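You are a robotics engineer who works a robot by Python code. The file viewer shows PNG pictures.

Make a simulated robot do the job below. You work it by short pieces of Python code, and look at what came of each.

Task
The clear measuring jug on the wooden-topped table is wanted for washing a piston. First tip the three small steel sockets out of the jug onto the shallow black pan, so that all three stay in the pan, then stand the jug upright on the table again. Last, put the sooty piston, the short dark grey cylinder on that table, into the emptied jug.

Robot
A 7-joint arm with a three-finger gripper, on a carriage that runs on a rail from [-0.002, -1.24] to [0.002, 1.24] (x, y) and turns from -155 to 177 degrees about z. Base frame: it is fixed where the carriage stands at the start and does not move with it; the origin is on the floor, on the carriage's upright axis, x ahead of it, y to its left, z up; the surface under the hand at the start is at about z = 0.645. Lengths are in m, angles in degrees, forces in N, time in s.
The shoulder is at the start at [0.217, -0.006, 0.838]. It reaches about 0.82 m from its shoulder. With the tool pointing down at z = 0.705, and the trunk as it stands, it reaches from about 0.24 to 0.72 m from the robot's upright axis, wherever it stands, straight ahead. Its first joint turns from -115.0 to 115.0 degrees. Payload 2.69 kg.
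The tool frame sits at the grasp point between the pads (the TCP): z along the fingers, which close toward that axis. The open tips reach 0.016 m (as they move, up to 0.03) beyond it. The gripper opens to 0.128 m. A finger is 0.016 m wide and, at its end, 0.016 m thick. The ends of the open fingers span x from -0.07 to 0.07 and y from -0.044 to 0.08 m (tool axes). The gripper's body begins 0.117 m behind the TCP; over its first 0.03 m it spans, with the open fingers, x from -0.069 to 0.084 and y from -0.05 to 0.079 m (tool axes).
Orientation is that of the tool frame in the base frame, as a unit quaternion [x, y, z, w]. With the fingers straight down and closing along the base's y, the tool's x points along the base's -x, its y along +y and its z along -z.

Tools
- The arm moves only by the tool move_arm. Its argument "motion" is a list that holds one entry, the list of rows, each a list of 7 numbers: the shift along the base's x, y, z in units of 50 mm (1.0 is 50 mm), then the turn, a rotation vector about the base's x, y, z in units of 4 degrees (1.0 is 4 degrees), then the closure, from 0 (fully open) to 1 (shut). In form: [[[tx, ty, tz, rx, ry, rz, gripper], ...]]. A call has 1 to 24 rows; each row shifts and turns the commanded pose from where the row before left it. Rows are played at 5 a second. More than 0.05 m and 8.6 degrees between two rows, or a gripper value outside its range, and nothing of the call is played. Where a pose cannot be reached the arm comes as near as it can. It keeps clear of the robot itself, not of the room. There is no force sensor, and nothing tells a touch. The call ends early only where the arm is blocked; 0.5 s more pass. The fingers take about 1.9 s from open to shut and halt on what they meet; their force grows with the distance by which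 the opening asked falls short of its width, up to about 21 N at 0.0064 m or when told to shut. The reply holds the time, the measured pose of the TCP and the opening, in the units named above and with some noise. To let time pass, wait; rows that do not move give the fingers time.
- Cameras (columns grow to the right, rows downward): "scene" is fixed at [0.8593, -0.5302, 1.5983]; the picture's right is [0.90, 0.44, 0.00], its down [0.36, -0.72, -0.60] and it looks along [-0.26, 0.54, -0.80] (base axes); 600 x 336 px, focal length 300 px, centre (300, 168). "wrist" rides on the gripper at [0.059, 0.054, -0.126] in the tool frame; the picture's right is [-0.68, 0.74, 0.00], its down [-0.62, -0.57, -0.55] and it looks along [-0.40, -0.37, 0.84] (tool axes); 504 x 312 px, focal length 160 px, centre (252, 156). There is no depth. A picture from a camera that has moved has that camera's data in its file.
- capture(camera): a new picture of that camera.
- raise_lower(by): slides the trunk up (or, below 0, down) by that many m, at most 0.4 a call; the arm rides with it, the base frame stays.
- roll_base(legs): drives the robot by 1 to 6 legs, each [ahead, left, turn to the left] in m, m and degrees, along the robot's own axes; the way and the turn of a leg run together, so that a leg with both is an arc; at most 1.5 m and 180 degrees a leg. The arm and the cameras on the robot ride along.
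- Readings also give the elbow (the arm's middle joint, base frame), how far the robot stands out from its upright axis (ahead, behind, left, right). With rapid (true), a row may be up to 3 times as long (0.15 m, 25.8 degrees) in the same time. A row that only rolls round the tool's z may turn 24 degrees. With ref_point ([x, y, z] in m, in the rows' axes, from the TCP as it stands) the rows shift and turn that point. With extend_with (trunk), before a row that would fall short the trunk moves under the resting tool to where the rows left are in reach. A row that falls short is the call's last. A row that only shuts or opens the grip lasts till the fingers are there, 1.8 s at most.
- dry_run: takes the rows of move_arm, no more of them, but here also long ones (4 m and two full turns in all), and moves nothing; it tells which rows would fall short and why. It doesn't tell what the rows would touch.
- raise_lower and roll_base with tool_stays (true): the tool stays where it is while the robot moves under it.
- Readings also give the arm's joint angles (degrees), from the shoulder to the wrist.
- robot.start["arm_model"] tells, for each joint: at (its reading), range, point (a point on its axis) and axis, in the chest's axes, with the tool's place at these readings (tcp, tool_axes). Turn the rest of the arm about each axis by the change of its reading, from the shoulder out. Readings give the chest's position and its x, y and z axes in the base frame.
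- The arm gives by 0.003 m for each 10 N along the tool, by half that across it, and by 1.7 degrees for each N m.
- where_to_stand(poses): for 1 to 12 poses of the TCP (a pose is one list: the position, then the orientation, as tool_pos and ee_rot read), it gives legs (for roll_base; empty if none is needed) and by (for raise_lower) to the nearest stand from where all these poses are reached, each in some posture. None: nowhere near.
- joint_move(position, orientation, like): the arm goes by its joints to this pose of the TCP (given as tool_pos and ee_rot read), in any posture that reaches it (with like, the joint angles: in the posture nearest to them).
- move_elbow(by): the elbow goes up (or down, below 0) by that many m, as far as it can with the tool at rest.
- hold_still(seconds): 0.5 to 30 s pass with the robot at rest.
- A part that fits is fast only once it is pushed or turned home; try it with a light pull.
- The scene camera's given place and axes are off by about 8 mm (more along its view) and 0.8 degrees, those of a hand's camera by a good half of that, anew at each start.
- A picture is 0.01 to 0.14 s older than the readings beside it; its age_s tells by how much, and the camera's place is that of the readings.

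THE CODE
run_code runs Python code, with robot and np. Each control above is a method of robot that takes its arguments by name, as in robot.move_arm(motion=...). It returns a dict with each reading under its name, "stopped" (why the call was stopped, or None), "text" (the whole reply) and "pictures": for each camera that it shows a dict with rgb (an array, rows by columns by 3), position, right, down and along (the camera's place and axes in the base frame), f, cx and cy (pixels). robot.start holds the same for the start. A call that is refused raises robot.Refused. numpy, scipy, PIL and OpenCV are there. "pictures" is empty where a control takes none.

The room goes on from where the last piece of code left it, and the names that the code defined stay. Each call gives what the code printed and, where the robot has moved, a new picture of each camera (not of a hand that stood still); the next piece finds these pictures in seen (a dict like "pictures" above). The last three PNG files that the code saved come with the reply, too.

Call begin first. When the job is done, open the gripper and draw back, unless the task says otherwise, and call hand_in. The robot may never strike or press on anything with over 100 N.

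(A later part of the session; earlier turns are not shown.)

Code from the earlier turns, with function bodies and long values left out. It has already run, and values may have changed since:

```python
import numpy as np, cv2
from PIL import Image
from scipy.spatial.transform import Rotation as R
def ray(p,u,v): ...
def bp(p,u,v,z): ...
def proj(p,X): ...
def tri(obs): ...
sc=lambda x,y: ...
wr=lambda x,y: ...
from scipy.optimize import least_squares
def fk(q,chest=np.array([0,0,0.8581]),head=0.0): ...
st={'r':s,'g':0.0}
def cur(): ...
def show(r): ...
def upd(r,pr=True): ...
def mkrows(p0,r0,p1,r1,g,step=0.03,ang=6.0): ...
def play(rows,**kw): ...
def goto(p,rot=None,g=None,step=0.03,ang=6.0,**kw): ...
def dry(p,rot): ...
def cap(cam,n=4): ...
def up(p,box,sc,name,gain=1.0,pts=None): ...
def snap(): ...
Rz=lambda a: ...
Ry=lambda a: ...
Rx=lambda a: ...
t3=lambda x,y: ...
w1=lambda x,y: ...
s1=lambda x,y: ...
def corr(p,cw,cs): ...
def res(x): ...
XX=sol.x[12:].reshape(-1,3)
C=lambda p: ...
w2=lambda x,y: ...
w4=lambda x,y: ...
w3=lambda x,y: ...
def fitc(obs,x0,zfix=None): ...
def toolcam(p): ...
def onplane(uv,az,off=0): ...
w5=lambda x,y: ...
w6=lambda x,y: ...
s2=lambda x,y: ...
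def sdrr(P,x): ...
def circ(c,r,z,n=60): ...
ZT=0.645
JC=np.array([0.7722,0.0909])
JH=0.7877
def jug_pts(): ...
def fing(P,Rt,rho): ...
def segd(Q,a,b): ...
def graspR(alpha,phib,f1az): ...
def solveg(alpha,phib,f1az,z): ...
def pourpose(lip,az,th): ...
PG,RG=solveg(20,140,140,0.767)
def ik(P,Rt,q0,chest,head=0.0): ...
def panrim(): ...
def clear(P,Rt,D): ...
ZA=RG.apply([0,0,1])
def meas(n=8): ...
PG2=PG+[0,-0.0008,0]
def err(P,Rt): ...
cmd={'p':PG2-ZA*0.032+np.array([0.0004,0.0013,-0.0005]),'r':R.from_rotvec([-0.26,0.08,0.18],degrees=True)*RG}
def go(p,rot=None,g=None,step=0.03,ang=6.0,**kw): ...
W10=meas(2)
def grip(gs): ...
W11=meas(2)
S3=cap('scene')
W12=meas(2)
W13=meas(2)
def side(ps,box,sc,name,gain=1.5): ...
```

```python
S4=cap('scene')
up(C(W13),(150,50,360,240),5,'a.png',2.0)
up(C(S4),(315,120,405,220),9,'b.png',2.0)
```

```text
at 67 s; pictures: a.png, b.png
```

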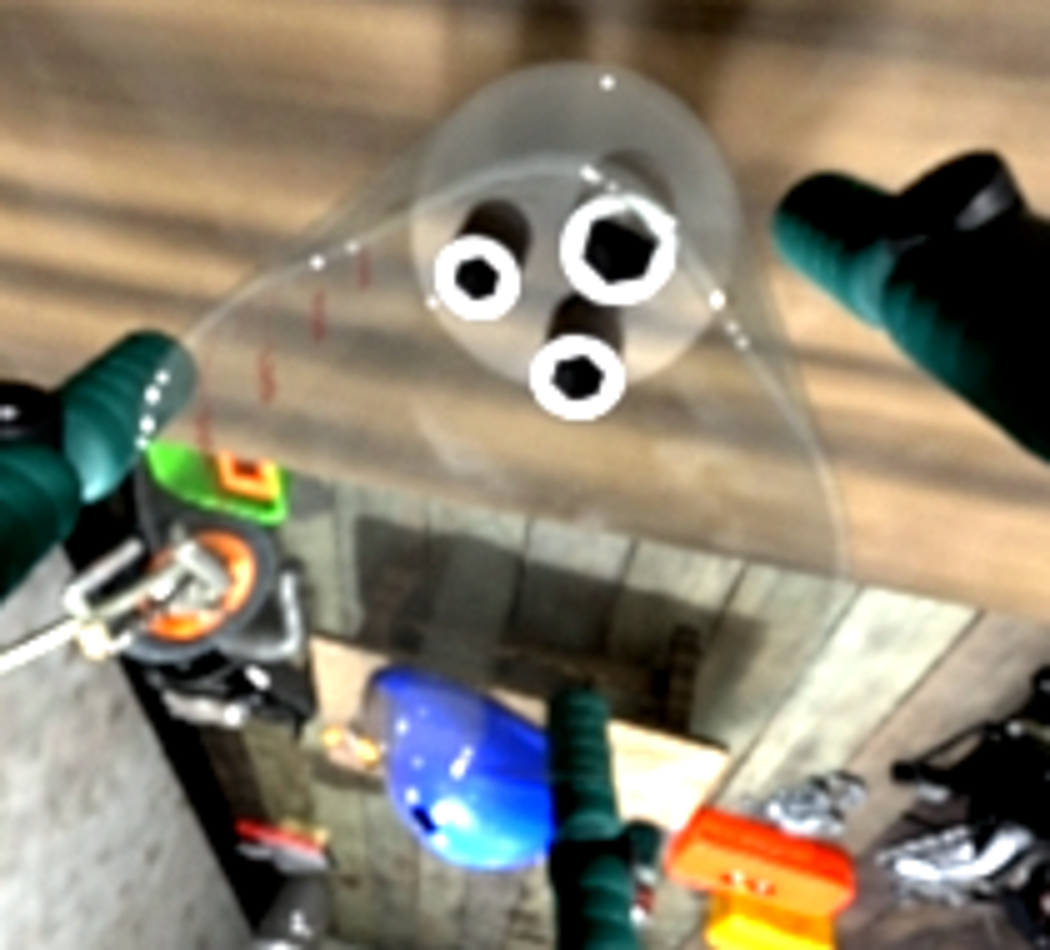

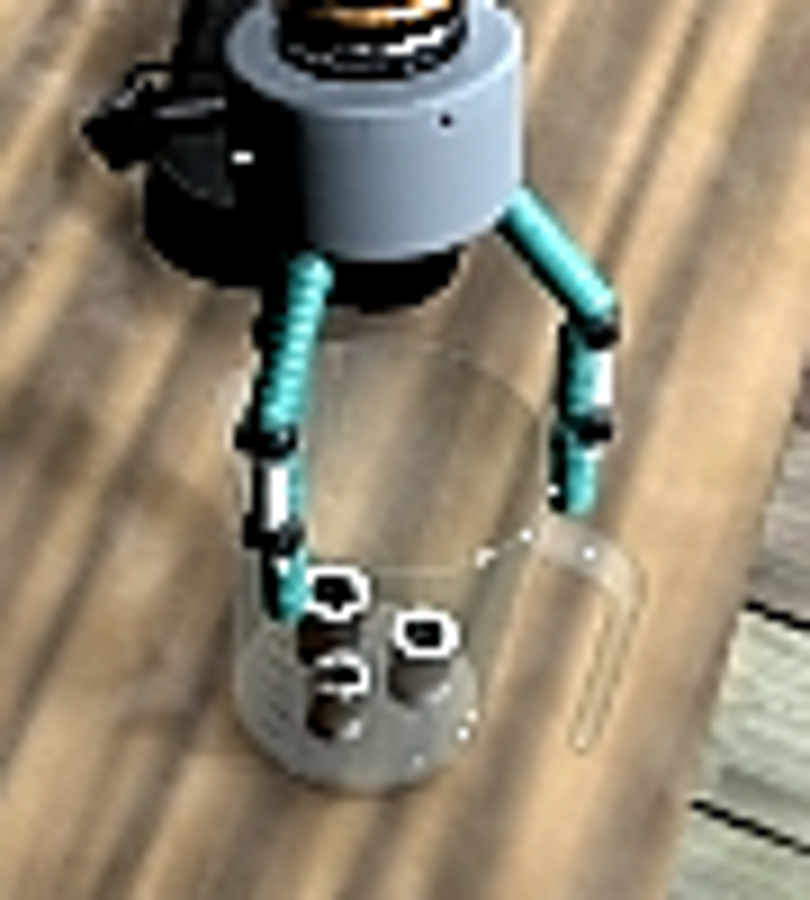

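```python
wz=lambda x,y:(150+x/5,50+y/5); sz=lambda x,y:(315+x/9,120+y/9)
JO=np.r_[JC,ZT]
def rimcurve(n=720):
    a=np.linspace(0,360,n,endpoint=False);da=(a-174+180)%360-180
    r=0.059+0.0115*np.exp(-(da/16)**2)
    return np.c_[r*np.cos(np.radians(a)),r*np.sin(np.radians(a)),np.full(n,JH-ZT)]
RC=rimcurve();BC=circ([0,0],0.0482,0,720)
HP={'hend':np.array([0.8667,0.0804,0.6711])-JO,'A':XX[0]-JO,'B':XX[1]-JO,'C':XX[2]-JO}
def cdist(uvs,uv):
    d=np.linalg.norm(uvs-uv,axis=1);i=d.argmin();t=uvs[(i+1)%len(uvs)]-uvs[i-1];t/=np.linalg.norm(t)
    return (uv[0]-uvs[i,0])*t[1]-(uv[1]-uvs[i,1])*t[0]
def fitjug(pts,rims,bases,x0):
    def f(x):
        Rj=R.from_rotvec(x[3:]);T=lambda Q:Rj.apply(Q)+x[:3];o=[]
        for p,n,uv in pts:o+=list(proj(C(p),T(HP[n]))-uv)
        for p,uv in rims:o.append(cdist(proj(C(p),T(RC)),np.array(uv)))
        for p,uv in bases:o.append(cdist(proj(C(p),T(BC)),np.array(uv)))
        return o
    so=least_squares(f,x0,x_scale=[.001]*3+[.01]*3);print('base centre',so.x[:3],'rotvec',np.degrees(so.x[3:]),'rms',np.sqrt(np.mean(so.fun**2)).round(2))
    Rj=R.from_rotvec(so.x[3:]);print('lowest',(Rj.apply(BC)+so.x[:3])[:,2].min())
    return so.x[:3],Rj
jp,jr=fitjug([(W13,'A',wz(619,249)),(W13,'B',wz(578,377)),(W13,'C',wz(477,277)),(S4,'A',sz(336,592)),(S4,'B',sz(427,634)),(S4,'C',sz(340,676)),(S4,'hend',sz(582,745))],
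 [(W13,wz(*a)) for a in [(163,378),(147,425),(318,263),(352,247),(588,174),(717,299),(742,342),(835,500),(230,305)]]+[(S4,sz(*a)) for a in [(485,557),(527,535),(420,570),(380,340),(480,365),(535,410)]],
 [(W13,wz(*a)) for a in [(575,62),(412,220),(742,220),(460,110),(690,110),(470,345)]]+[(S4,sz(*a)) for a in [(365,790),(270,755),(455,760)]],np.r_[JO+[0,0,0.01],0,0,0.])
P_,R_=cur()
for a,b in fing(P_,R_,0.0695): print(jr.inv().apply(a-jp))
print('lean',np.degrees(np.arccos(-R_.apply([0,0,1])@jr.apply([0,0,1]))))
```

```text
base centre [0.7846 0.0764 0.6604] rotvec [-4.4977 -4.6055 -0.3522] rms 0.52
lowest 0.6549482319009153
[-0.0558  0.0464  0.1026]
[0.0605 0.028  0.1272]
[-0.0161 -0.0648  0.126 ]
lean 13.336468347113156
at 67 s; pictures: none, as the robot has not moved
```

```python
P_,R_=cur()
rel_p=jr.inv().apply(P_-jp); rel_r=jr.inv()*R_     # tool in the jug's frame
off=cmd['p']-P_; print(off)
J1=np.array([0.68,0.11,ZT])
go(jp+[0,0,0.008]+rel_p+off*0.5,rel_r,step=0.005,ang=1.5)
go(J1+[0,0,0.015]+rel_p+off*0.5,rel_r,step=0.01)
W14=meas(2);S5=cap('scene')
P_,R_=cur();jr2=R_*rel_r.inv();jp2=P_-jr2.apply(rel_p);print(jp2,jr2.as_rotvec(degrees=True))
def ovj(jp,jr): return [jr.apply(RC[::8])+jp,jr.apply(BC[::12])+jp,jr.apply(np.array(list(HP.values())))+jp]
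up(C(W14),(150,50,360,240),5,'a.png',2.0,ovj(jp2,jr2))
up(C(S5),(285,110,375,210),9,'b.png',2.0,ovj(jp2,jr2))
```

```text
[ 0.0026 -0.0002  0.0011]
{'t': 70.4, 'tool_pos': [0.7794, 0.081, 0.7969], 'ee_rot': [-0.424, 0.898, -0.103, 0.054], 'gripper_width': 0.1222, 'joint angles': [12.9, -7.6, 69.1, 31.3, -30.5, 80.8, -76.8], 'elbow': [0.492, 0.139, 1.0766], 'chest position': [0.0004, 0.2022, 1.0072], 'robot x, y, heading': [-0.0001, 0.2029, 0.0], 'stopped': None}
  err mm [-0.7  0.1 -1.1] deg [-0.03 -0.01  0.18]
{'t': 73.4, 'tool_pos': [0.6752, 0.1144, 0.7867], 'ee_rot': [-0.424, 0.898, -0.103, 0.054], 'gripper_width': 0.1227, 'joint angles': [31.2, -35.6, 45.3, 84.9, -25.9, 47.1, -48.7], 'elbow': [0.4223, 0.1378, 1.182], 'chest position': [0.0001, 0.201, 1.0066], 'robot x, y, heading': [-0.0001, 0.2029, 0.0], 'stopped': None}
  err mm [-0.3 -0.2 -2.9] deg [-0.03 -0.01  0.18]
meas [0.6755 0.1143 0.7864] sd [0. 0. 0.] open 0.1227
[0.6813 0.1095 0.6573] [-0.0299 -0.0055  0.176 ]
at 77 s; pictures: scene, wrist, a.png, b.png
```

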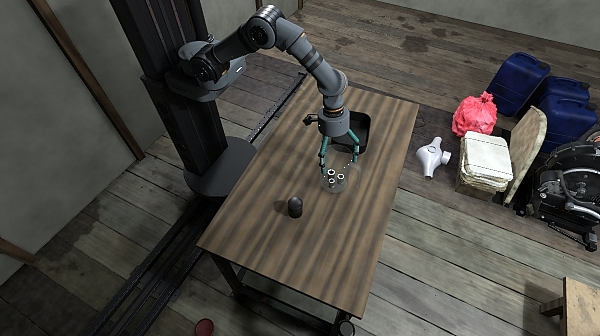

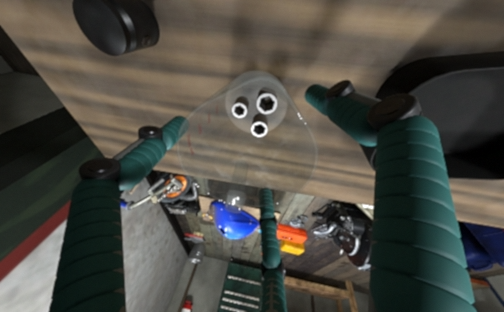

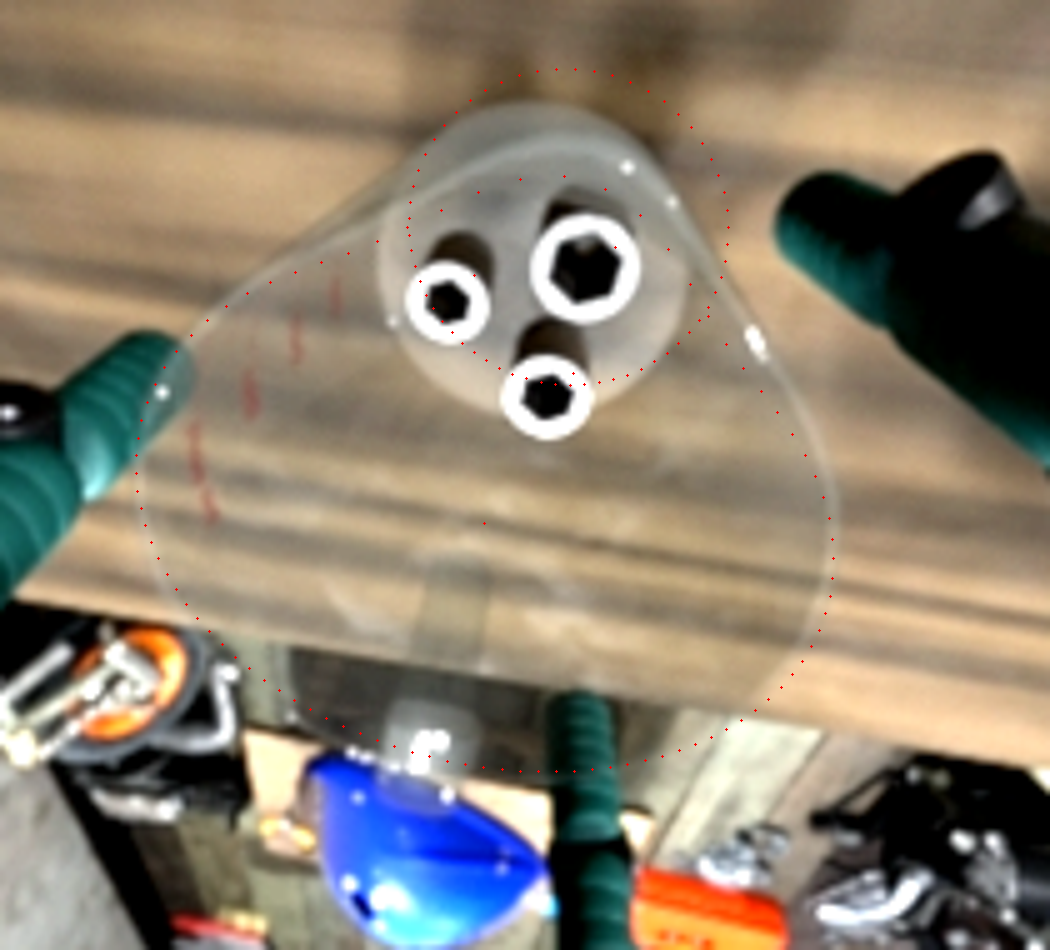

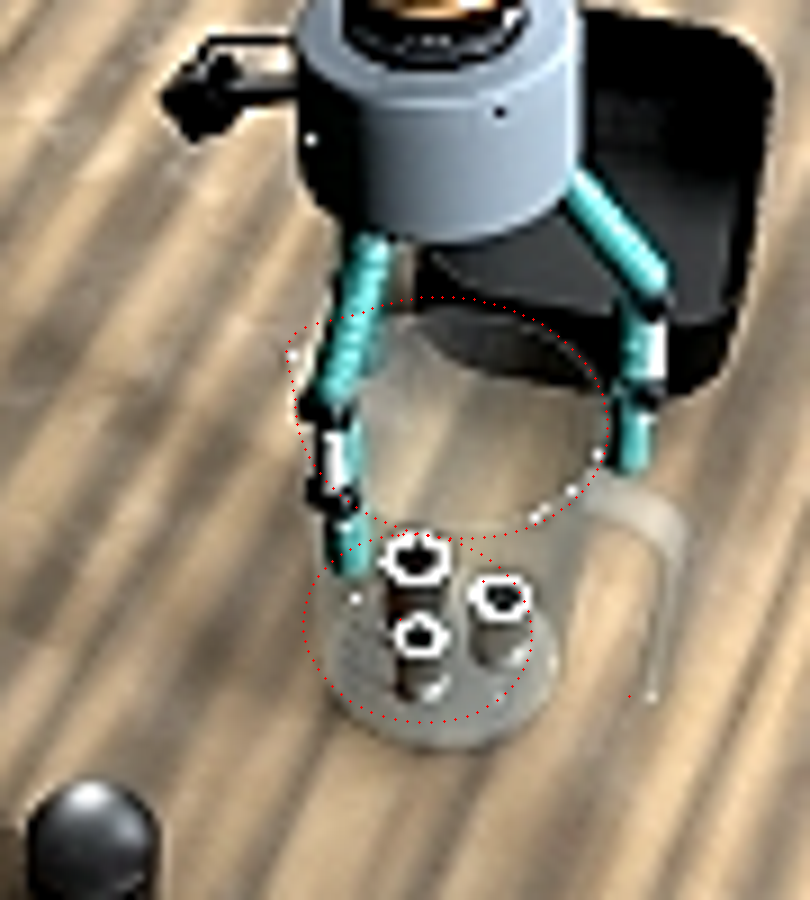

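```python
sz=lambda x,y:(285+x/9,110+y/9)
jp,jr=fitjug([(W14,'A',wz(586,268)),(W14,'B',wz(547,397)),(W14,'C',wz(447,302)),(S5,'A',sz(416,559)),(S5,'B',sz(500,597)),(S5,'C',sz(420,637)),(S5,'hend',sz(651,697))],
 [(W14,wz(*a)) for a in [(162,392),(260,275),(628,166),(671,203),(756,343),(835,510),(352,753),(447,794),(550,142)]]+[(S5,sz(*a)) for a in [(598,455),(571,491),(535,518),(293,355),(450,303),(545,335)]],
 [(W14,wz(*a)) for a in [(535,102),(378,260),(688,290),(440,135),(430,375),(650,365)]]+[(S5,sz(*a)) for a in [(450,748),(557,660),(350,715),(525,720)]],np.r_[jp2,0,0,0.])
P_,R_=cur()
for a,b in fing(P_,R_,0.0695): print(jr.inv().apply(a-jp))
print('lean',np.degrees(np.arccos(-R_.apply([0,0,1])@jr.apply([0,0,1]))))
```

```text
base centre [0.693  0.101  0.6583] rotvec [-4.0593 -5.3277  0.9808] rms 0.72
lowest 0.6527043752489525
[-0.0569  0.0484  0.111 ]
[0.0609 0.027  0.1234]
[-0.0171 -0.0646  0.1229]
lean 6.661192076240825
at 77 s; pictures: none, as the robot has not moved
```

```python
P_,R_=cur()
B=jr.apply(BC)+jp; piv=B[B[:,2].argmin()]
zj=jr.apply([0,0,1]); ax=np.cross(zj,[0,0,1]); D=R.from_rotvec(ax/np.linalg.norm(ax)*np.arcsin(np.linalg.norm(ax)))
dz=np.array([0,0,ZT-piv[2]])
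c0=cmd['p'].copy();r0=cmd['r']
go(c0+dz,step=0.002)
go(piv+dz+D.apply(c0-piv),D*r0,step=0.003,ang=1.2)
jp2=piv+dz+D.apply(jp-piv);jr2=D*jr;print(jp2,jr2.as_rotvec(degrees=True))
W15=meas(2);S6=cap('scene')
up(C(W15),(150,50,360,240),5,'a.png',2.0,ovj(jp2,jr2))
up(C(S6),(285,110,375,210),9,'b.png',2.0,ovj(jp2,jr2))
```

```text
{'t': 80.0, 'tool_pos': [0.6752, 0.1141, 0.7802], 'ee_rot': [-0.424, 0.898, -0.103, 0.054], 'gripper_width': 0.1227, 'joint angles': [31.3, -35.6, 46.2, 85.0, -25.8, 46.1, -48.2], 'elbow': [0.4245, 0.1375, 1.1795], 'chest position': [0.0001, 0.2009, 1.0066], 'robot x, y, heading': [-0.0001, 0.2029, 0.0], 'stopped': None}
  err mm [-0.3 -0.5 -1.7] deg [-0.03 -0.01  0.18]
{'t': 82.0, 'tool_pos': [0.6861, 0.1056, 0.7761], 'ee_rot': [-0.427, 0.902, -0.053, 0.026], 'gripper_width': 0.1227, 'joint angles': [28.0, -27.6, 52.3, 71.4, -21.2, 59.8, -64.0], 'elbow': [0.4484, 0.1258, 1.153], 'chest position': [-0.0001, 0.201, 1.0066], 'robot x, y, heading': [-0.0001, 0.2029, 0.0], 'stopped': None}
  err mm [-2.   0.5 -1.9] deg [-0.2  -0.01  0.28]
[0.6932 0.1008 0.645 ] [-0.      0.      0.9819]
meas [0.6869 0.1049 0.7767] sd [0. 0. 0.] open 0.1227
at 86 s; pictures: scene, wrist, a.png, b.png
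```

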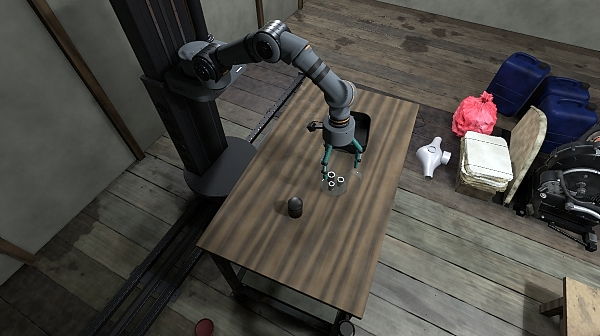

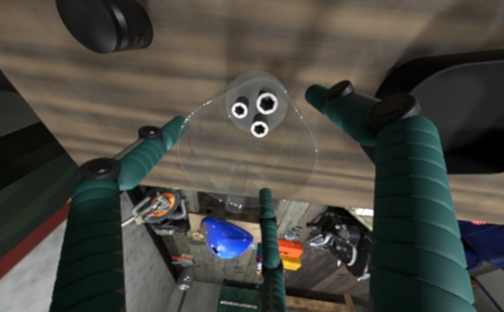

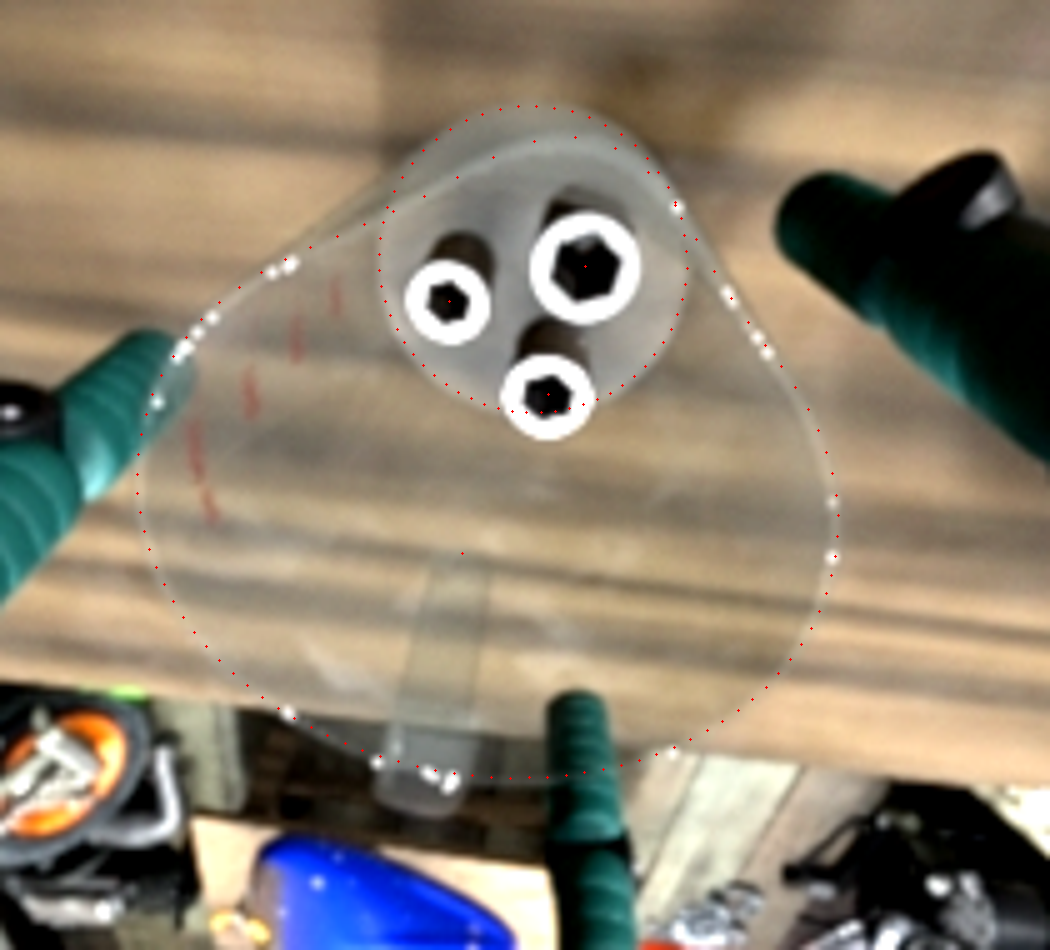

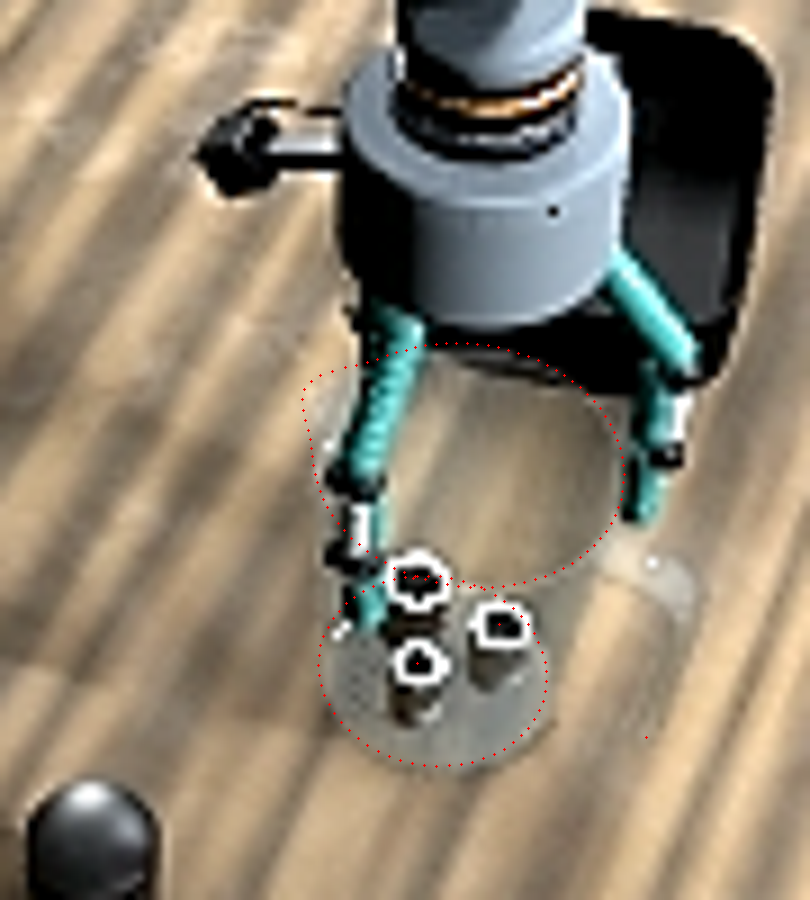

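```python
go(cmd['p']+[0,0,-0.002],step=0.001)
W16=meas(2);S7=cap('scene')
side([W15,W16],(160,40,340,220),4,'a.png')
side([S6,S7],(300,140,375,210),9,'b.png')
```

```text
{'t': 88.4, 'tool_pos': [0.6874, 0.1048, 0.7764], 'ee_rot': [-0.427, 0.902, -0.054, 0.028], 'gripper_width': 0.1227, 'joint angles': [27.9, -27.5, 52.4, 71.2, -21.5, 59.7, -63.9], 'elbow': [0.4461, 0.1278, 1.1552], 'chest position': [-0.0002, 0.201, 1.0067], 'robot x, y, heading': [-0.0001, 0.2029, 0.0], 'stopped': None}
  err mm [-0.7 -0.3  0.4] deg [-0.21 -0.26  0.29]
meas [0.6869 0.1053 0.7763] sd [0.0001 0.     0.    ] open 0.1227
at 92 s; pictures: scene, wrist, a.png, b.png
```

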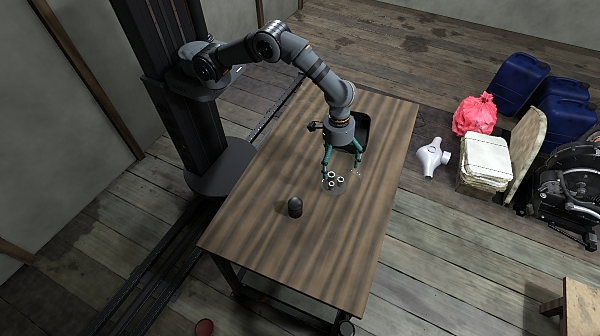

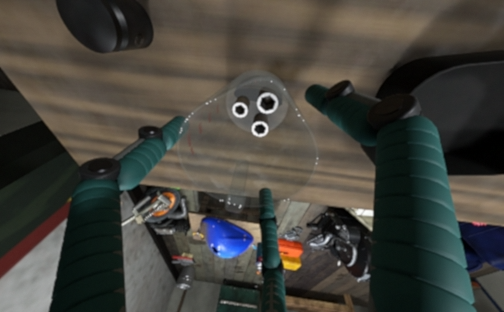

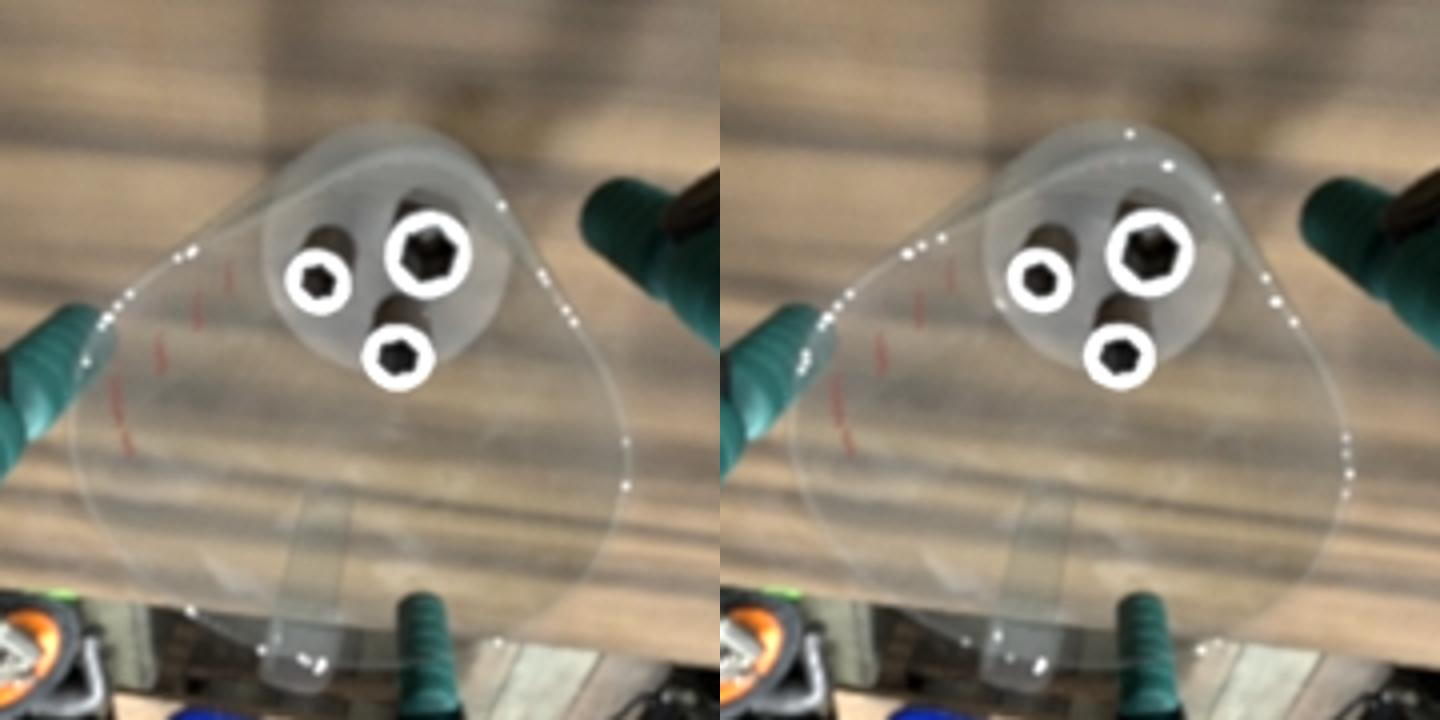

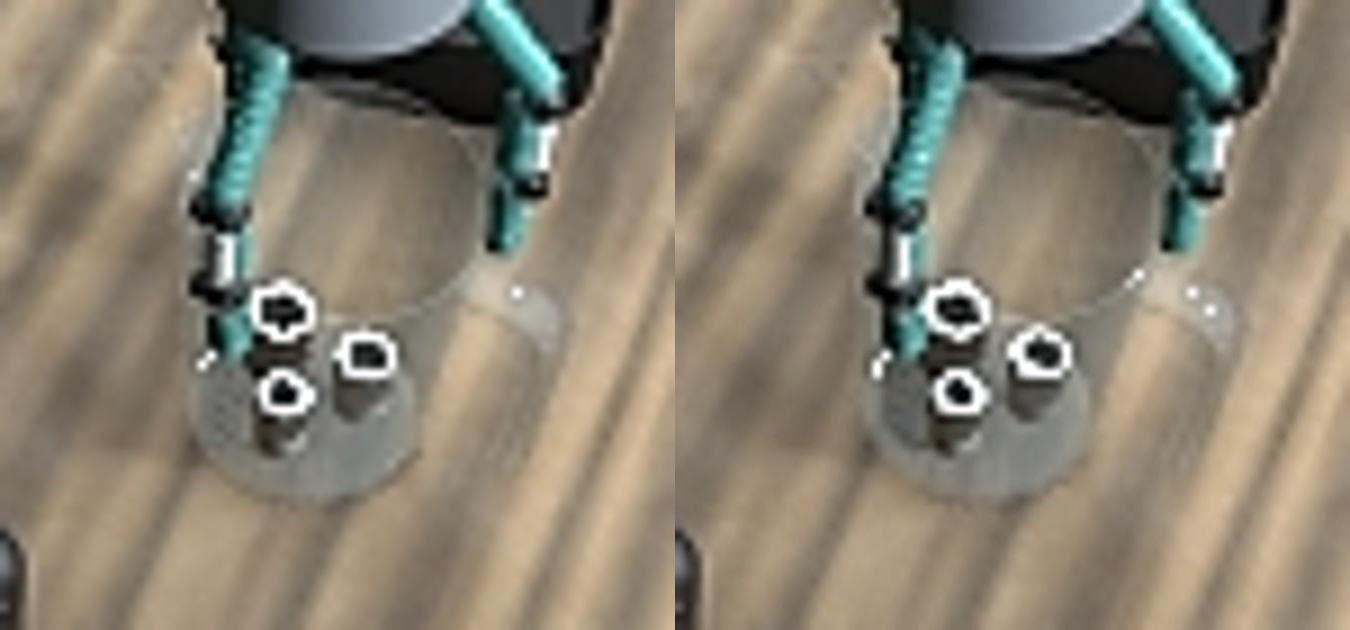

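```python
grip([0.05,0.05,0.0,0.0,0.0])
W17=meas(2);S8=cap('scene')
up(C(W17),(150,50,360,240),5,'a.png',2.0,ovj(jp2,jr2))
up(C(S8),(285,110,375,210),9,'b.png',2.0,ovj(jp2,jr2))
```

```text
{'t': 95.1, 'tool_pos': [0.6875, 0.1049, 0.7744], 'ee_rot': [-0.423, 0.904, -0.051, 0.025], 'gripper_width': 0.128, 'joint angles': [27.8, -27.4, 52.7, 70.9, -21.2, 60.0, -63.9], 'elbow': [0.4472, 0.1271, 1.1534], 'chest position': [-0.0001, 0.2009, 1.0066], 'robot x, y, heading': [-0.0001, 0.2029, 0.0], 'stopped': None}
meas [0.6876 0.1048 0.7745] sd [0. 0. 0.] open 0.128
at 96 s; pictures: scene, wrist, a.png, b.png
```

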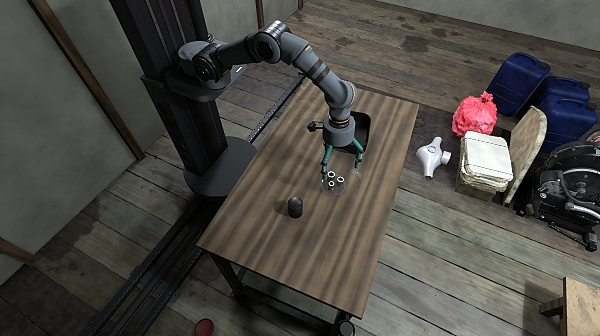

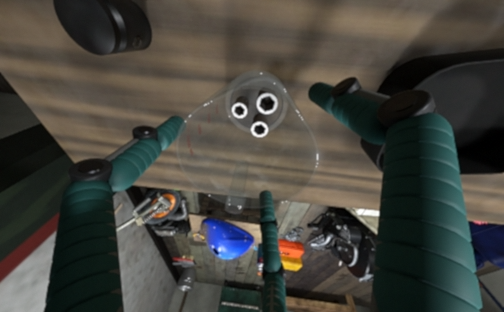

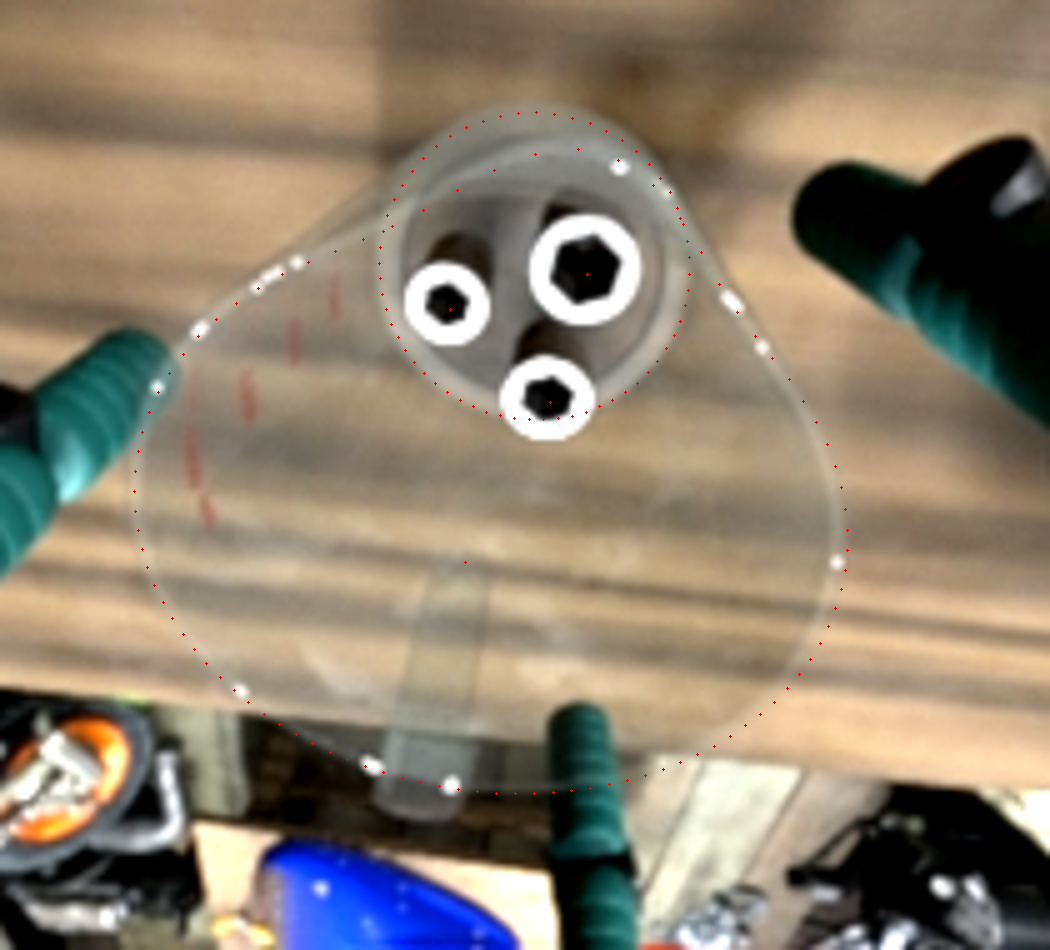

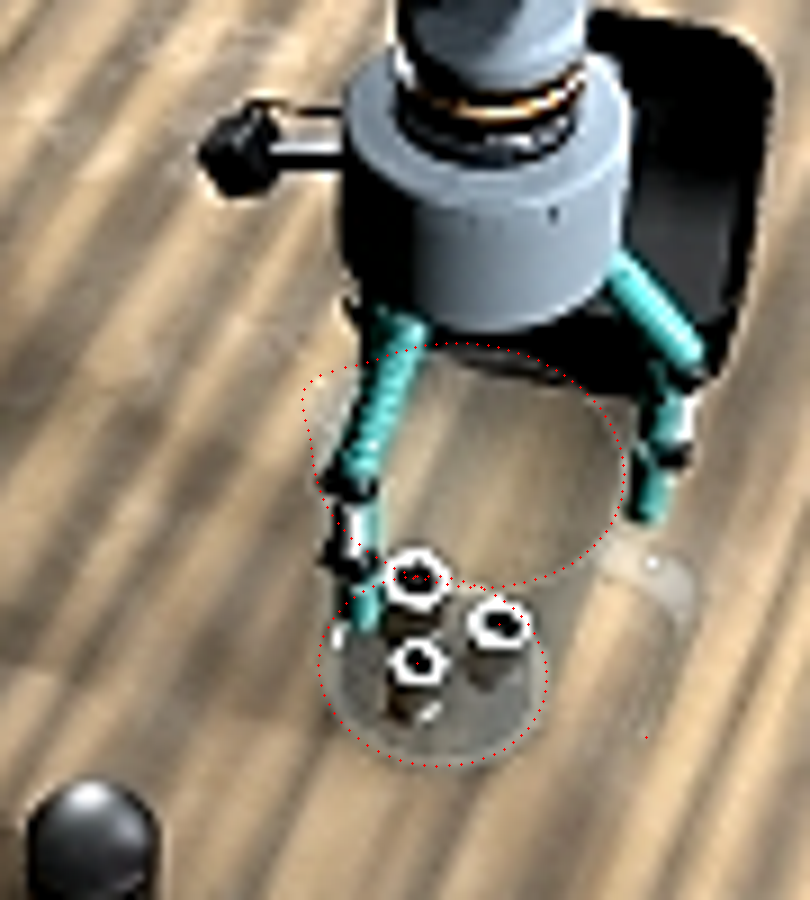

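```python
za=cmd['r'].apply([0,0,1])
go(cmd['p']-za*0.035+[0,0,0],step=0.005)
go(cmd['p']+[0,0,0.035],step=0.015)
J2=np.array([0.6932,0.1008,ZT])
RG2=graspR(3,20,20);ZA2=RG2.apply([0,0,1])
RIMC=J2+[0,0,JH-ZT]
print(dry(RIMC-ZA2*0.045,RG2))
go(RIMC-ZA2*0.045,RG2)
W18=meas(3);S9=cap('scene')
up(C(W18),(150,20,360,210),5,'a.png',2.0,ovj(jp2,jr2))
up(C(S9),(285,110,375,210),9,'b.png',2.0,ovj(jp2,jr2))
```

```text
{'t': 98.1, 'tool_pos': [0.6842, 0.1075, 0.8104], 'ee_rot': [-0.423, 0.904, -0.051, 0.025], 'gripper_width': 0.128, 'joint angles': [27.0, -26.5, 48.5, 70.4, -22.7, 65.7, -66.2], 'elbow': [0.436, 0.1307, 1.1722], 'chest position': [-0.0001, 0.2009, 1.0066], 'robot x, y, heading': [-0.0001, 0.2029, 0.0], 'stopped': None}
  err mm [-0.7 -0.1 -0.4] deg [-0.02  0.18 -0.23]
{'t': 99.2, 'tool_pos': [0.6837, 0.107, 0.8463], 'ee_rot': [-0.425, 0.903, -0.052, 0.026], 'gripper_width': 0.128, 'joint angles': [25.9, -25.0, 45.3, 68.1, -24.5, 72.3, -69.4], 'elbow': [0.4283, 0.1315, 1.1848], 'chest position': [0.0001, 0.2009, 1.0066], 'robot x, y, heading': [-0.0001, 0.2029, 0.0], 'stopped': None}
  err mm [-1.2 -0.6  0.5] deg [-0.09  0.03  0.03]
every row is in reach
{'t': 103.8, 'tool_pos': [0.6945, 0.1004, 0.8329], 'ee_rot': [0.573, 0.819, -0.021, -0.016], 'gripper_width': 0.128, 'joint angles': [10.8, -3.1, 58.6, 43.4, -30.8, 96.8, 33.0], 'elbow': [0.4772, 0.137, 1.1249], 'chest position': [-0.0003, 0.2009, 1.0066], 'robot x, y, heading': [-0.0001, 0.2029, 0.0], 'stopped': None}
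  err mm [-0.9 -1.2  0.3] deg [0.11 0.06 0.04]
meas [0.6949 0.1008 0.8327] sd [0. 0. 0.] open 0.128
at 105 s; pictures: scene, wrist, a.png, b.png
```

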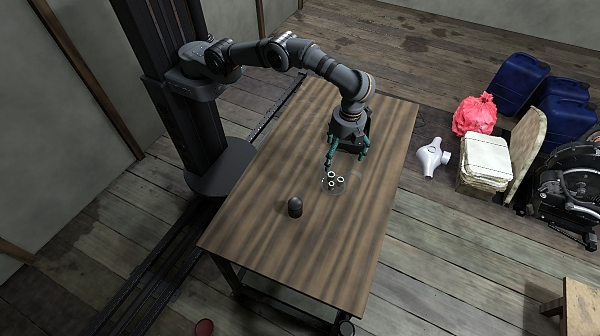

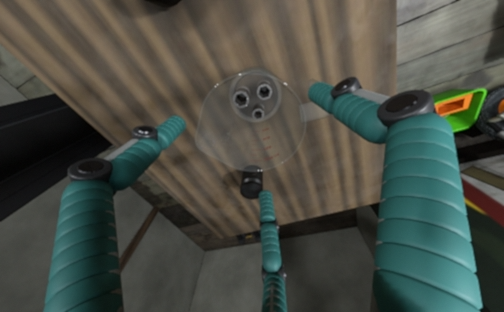

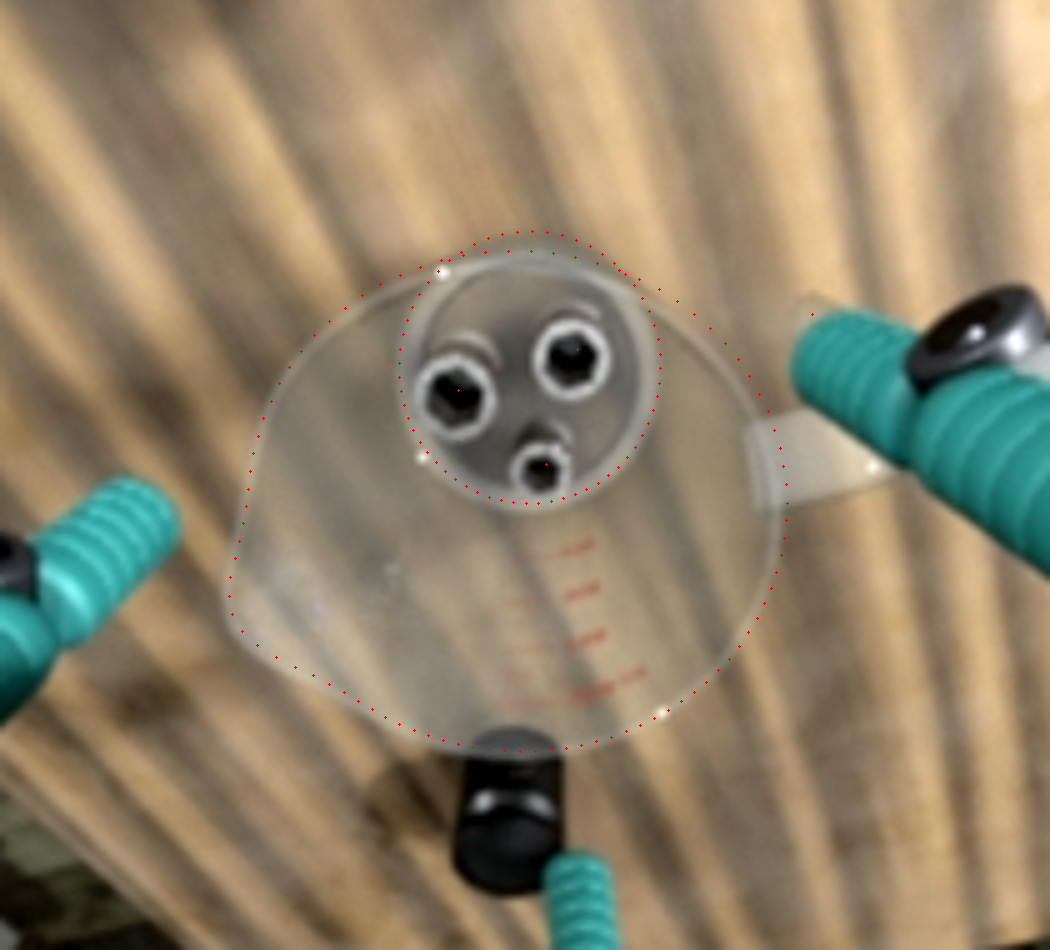

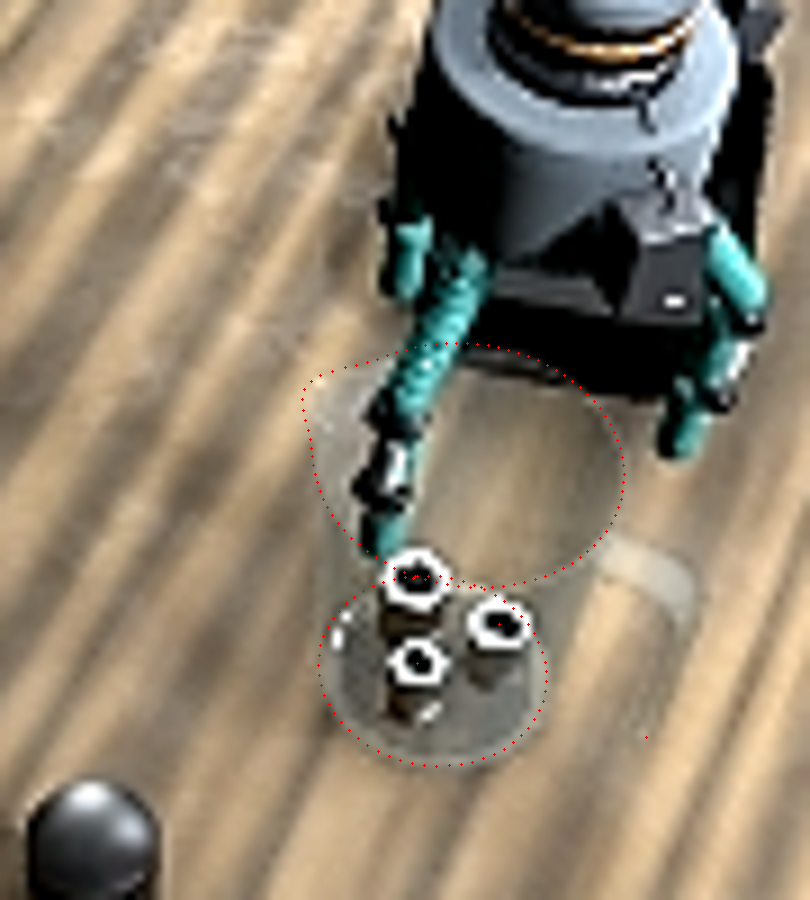

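```python
wy=lambda x,y:(150+x/5,20+y/5)
for nm,p,f,pts in [('W18',W18,wy,[(443,272),(350,312),(285,378),(663,713),(560,755),(450,748),(740,640),(778,530),(735,370),(680,315)]),('W17',W17,wz,[(157,387),(200,328),(241,691),(372,766),(451,784),(837,563),(140,530),(800,670),(700,757)])]:
    Q=np.array([bp(C(p),*f(*a),JH)[:2] for a in pts])
    so=least_squares(lambda x:np.linalg.norm(Q-x[:2],axis=1)-x[2],[0.69,0.1,0.059]);print(nm,so.x)
for p,f,pts in [(W18,wy,[(455,396),(572,358),(541,471)]),(W17,wz,[(585,269),(547,398),(447,303)])]:
    print([ (bp(C(p),*f(*a),XX[i,2])-Rz(1).apply(XX[i]-JO))[:2] for i,a in enumerate(pts)])
```

```text
W18 [0.6916 0.0997 0.0589]
W17 [0.6925 0.1007 0.0587]
[array([0.6914, 0.0995]), array([0.6908, 0.099 ]), array([0.6905, 0.0992])]
[array([0.6919, 0.0998]), array([0.692 , 0.0994]), array([0.6913, 0.0998])]
at 105 s; pictures: none, as the robot has not moved
```

```python
J2=np.array([0.6920,0.1000,ZT]);RIMC=J2+[0,0,JH-ZT];jr2=Rz(1)
BIAS=np.array([0.0008,0.0006,0.0])
go(RIMC-ZA2*0.028+BIAS,RG2,step=0.005)
go(RIMC-ZA2*0.008+BIAS,RG2,step=0.003)
W19=meas(2);S10=cap('scene')
up(C(W19),(130,40,370,240),4,'a.png',2.0,ovj(J2,jr2))
```

```text
{'t': 106.4, 'tool_pos': [0.692, 0.1019, 0.8153], 'ee_rot': [0.572, 0.82, -0.022, -0.016], 'gripper_width': 0.128, 'joint angles': [10.9, -3.3, 58.7, 47.4, -28.6, 91.5, 35.2], 'elbow': [0.4751, 0.1383, 1.1252], 'chest position': [-0.0001, 0.2009, 1.0066], 'robot x, y, heading': [-0.0001, 0.2029, 0.0], 'stopped': None}
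  err mm [-2.2  0.8 -0.4] deg [0.02 0.13 0.2 ]
{'t': 108.3, 'tool_pos': [0.6922, 0.1002, 0.7955], 'ee_rot': [0.572, 0.82, -0.021, -0.016], 'gripper_width': 0.128, 'joint angles': [11.0, -3.3, 59.6, 50.6, -26.5, 86.2, 37.3], 'elbow': [0.482, 0.1369, 1.1226], 'chest position': [-0.0002, 0.201, 1.0066], 'robot x, y, heading': [-0.0001, 0.2029, 0.0], 'stopped': None}
  err mm [-1.  -0.5 -0.2] deg [0.11 0.06 0.2 ]
meas [0.6923 0.0999 0.7954] sd [0. 0. 0.] open 0.128
at 109 s; pictures: scene, wrist, a.png
```

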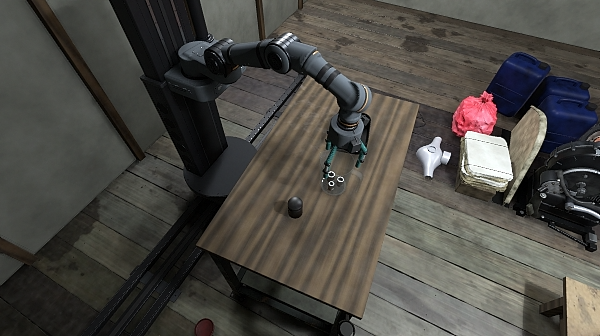

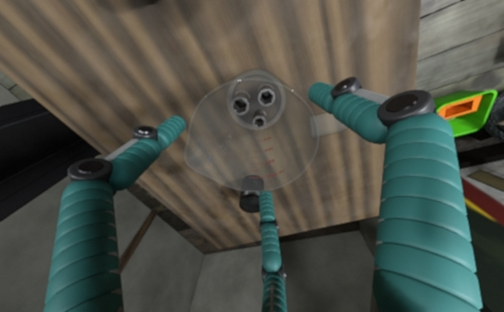

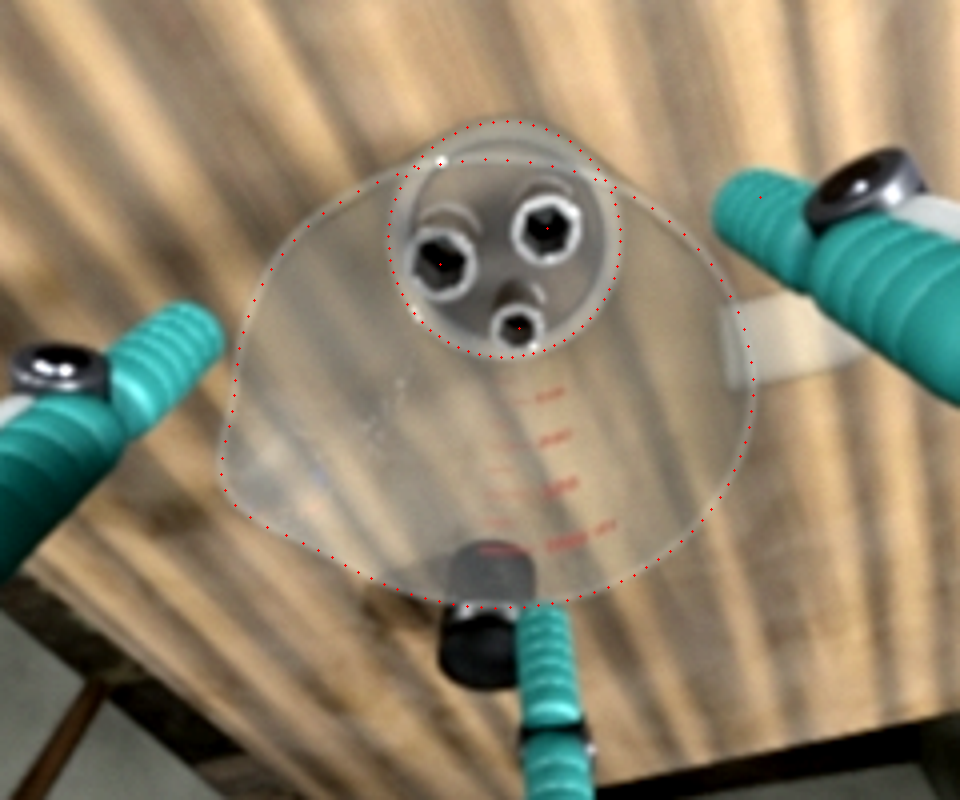

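```python
go(RIMC+ZA2*0.020+BIAS,RG2,step=0.004)
W20=meas(2)
up(C(W20),(110,40,390,270),4,'a.png',2.0,ovj(J2,jr2))
go(RIMC+ZA2*0.042+BIAS,RG2,step=0.003)
W21=meas(2);S10=cap('scene')
up(C(W21),(110,40,390,290),4,'b.png',2.0,ovj(J2,jr2))
up(C(S10),(285,110,375,210),9,'c.png',2.0,ovj(J2,jr2))
```

```text
{'t': 111.3, 'tool_pos': [0.6915, 0.0987, 0.7668], 'ee_rot': [0.571, 0.82, -0.021, -0.016], 'gripper_width': 0.128, 'joint angles': [14.0, -7.0, 61.8, 53.1, -24.3, 80.3, 40.4], 'elbow': [0.4793, 0.1332, 1.1116], 'chest position': [0.0001, 0.2017, 1.008], 'robot x, y, heading': [-0.0001, 0.2029, 0.0], 'stopped': None}
  err mm [-0.3 -1.5 -0.9] deg [0.11 0.07 0.29]
meas [0.6916 0.0987 0.767 ] sd [0. 0. 0.] open 0.128
{'t': 114.1, 'tool_pos': [0.6904, 0.0991, 0.7468], 'ee_rot': [0.571, 0.821, -0.022, -0.016], 'gripper_width': 0.128, 'joint angles': [14.0, -7.0, 63.8, 53.9, -23.1, 76.7, 41.8], 'elbow': [0.4849, 0.1316, 1.1044], 'chest position': [0.0001, 0.2017, 1.008], 'robot x, y, heading': [-0.0001, 0.2029, 0.0], 'stopped': None}
  err mm [-0.3 -0.7  1. ] deg [0.02 0.13 0.36]
meas [0.6904 0.099  0.7469] sd [0. 0. 0.] open 0.128
at 115 s; pictures: scene, wrist, a.png, b.png, c.png
```

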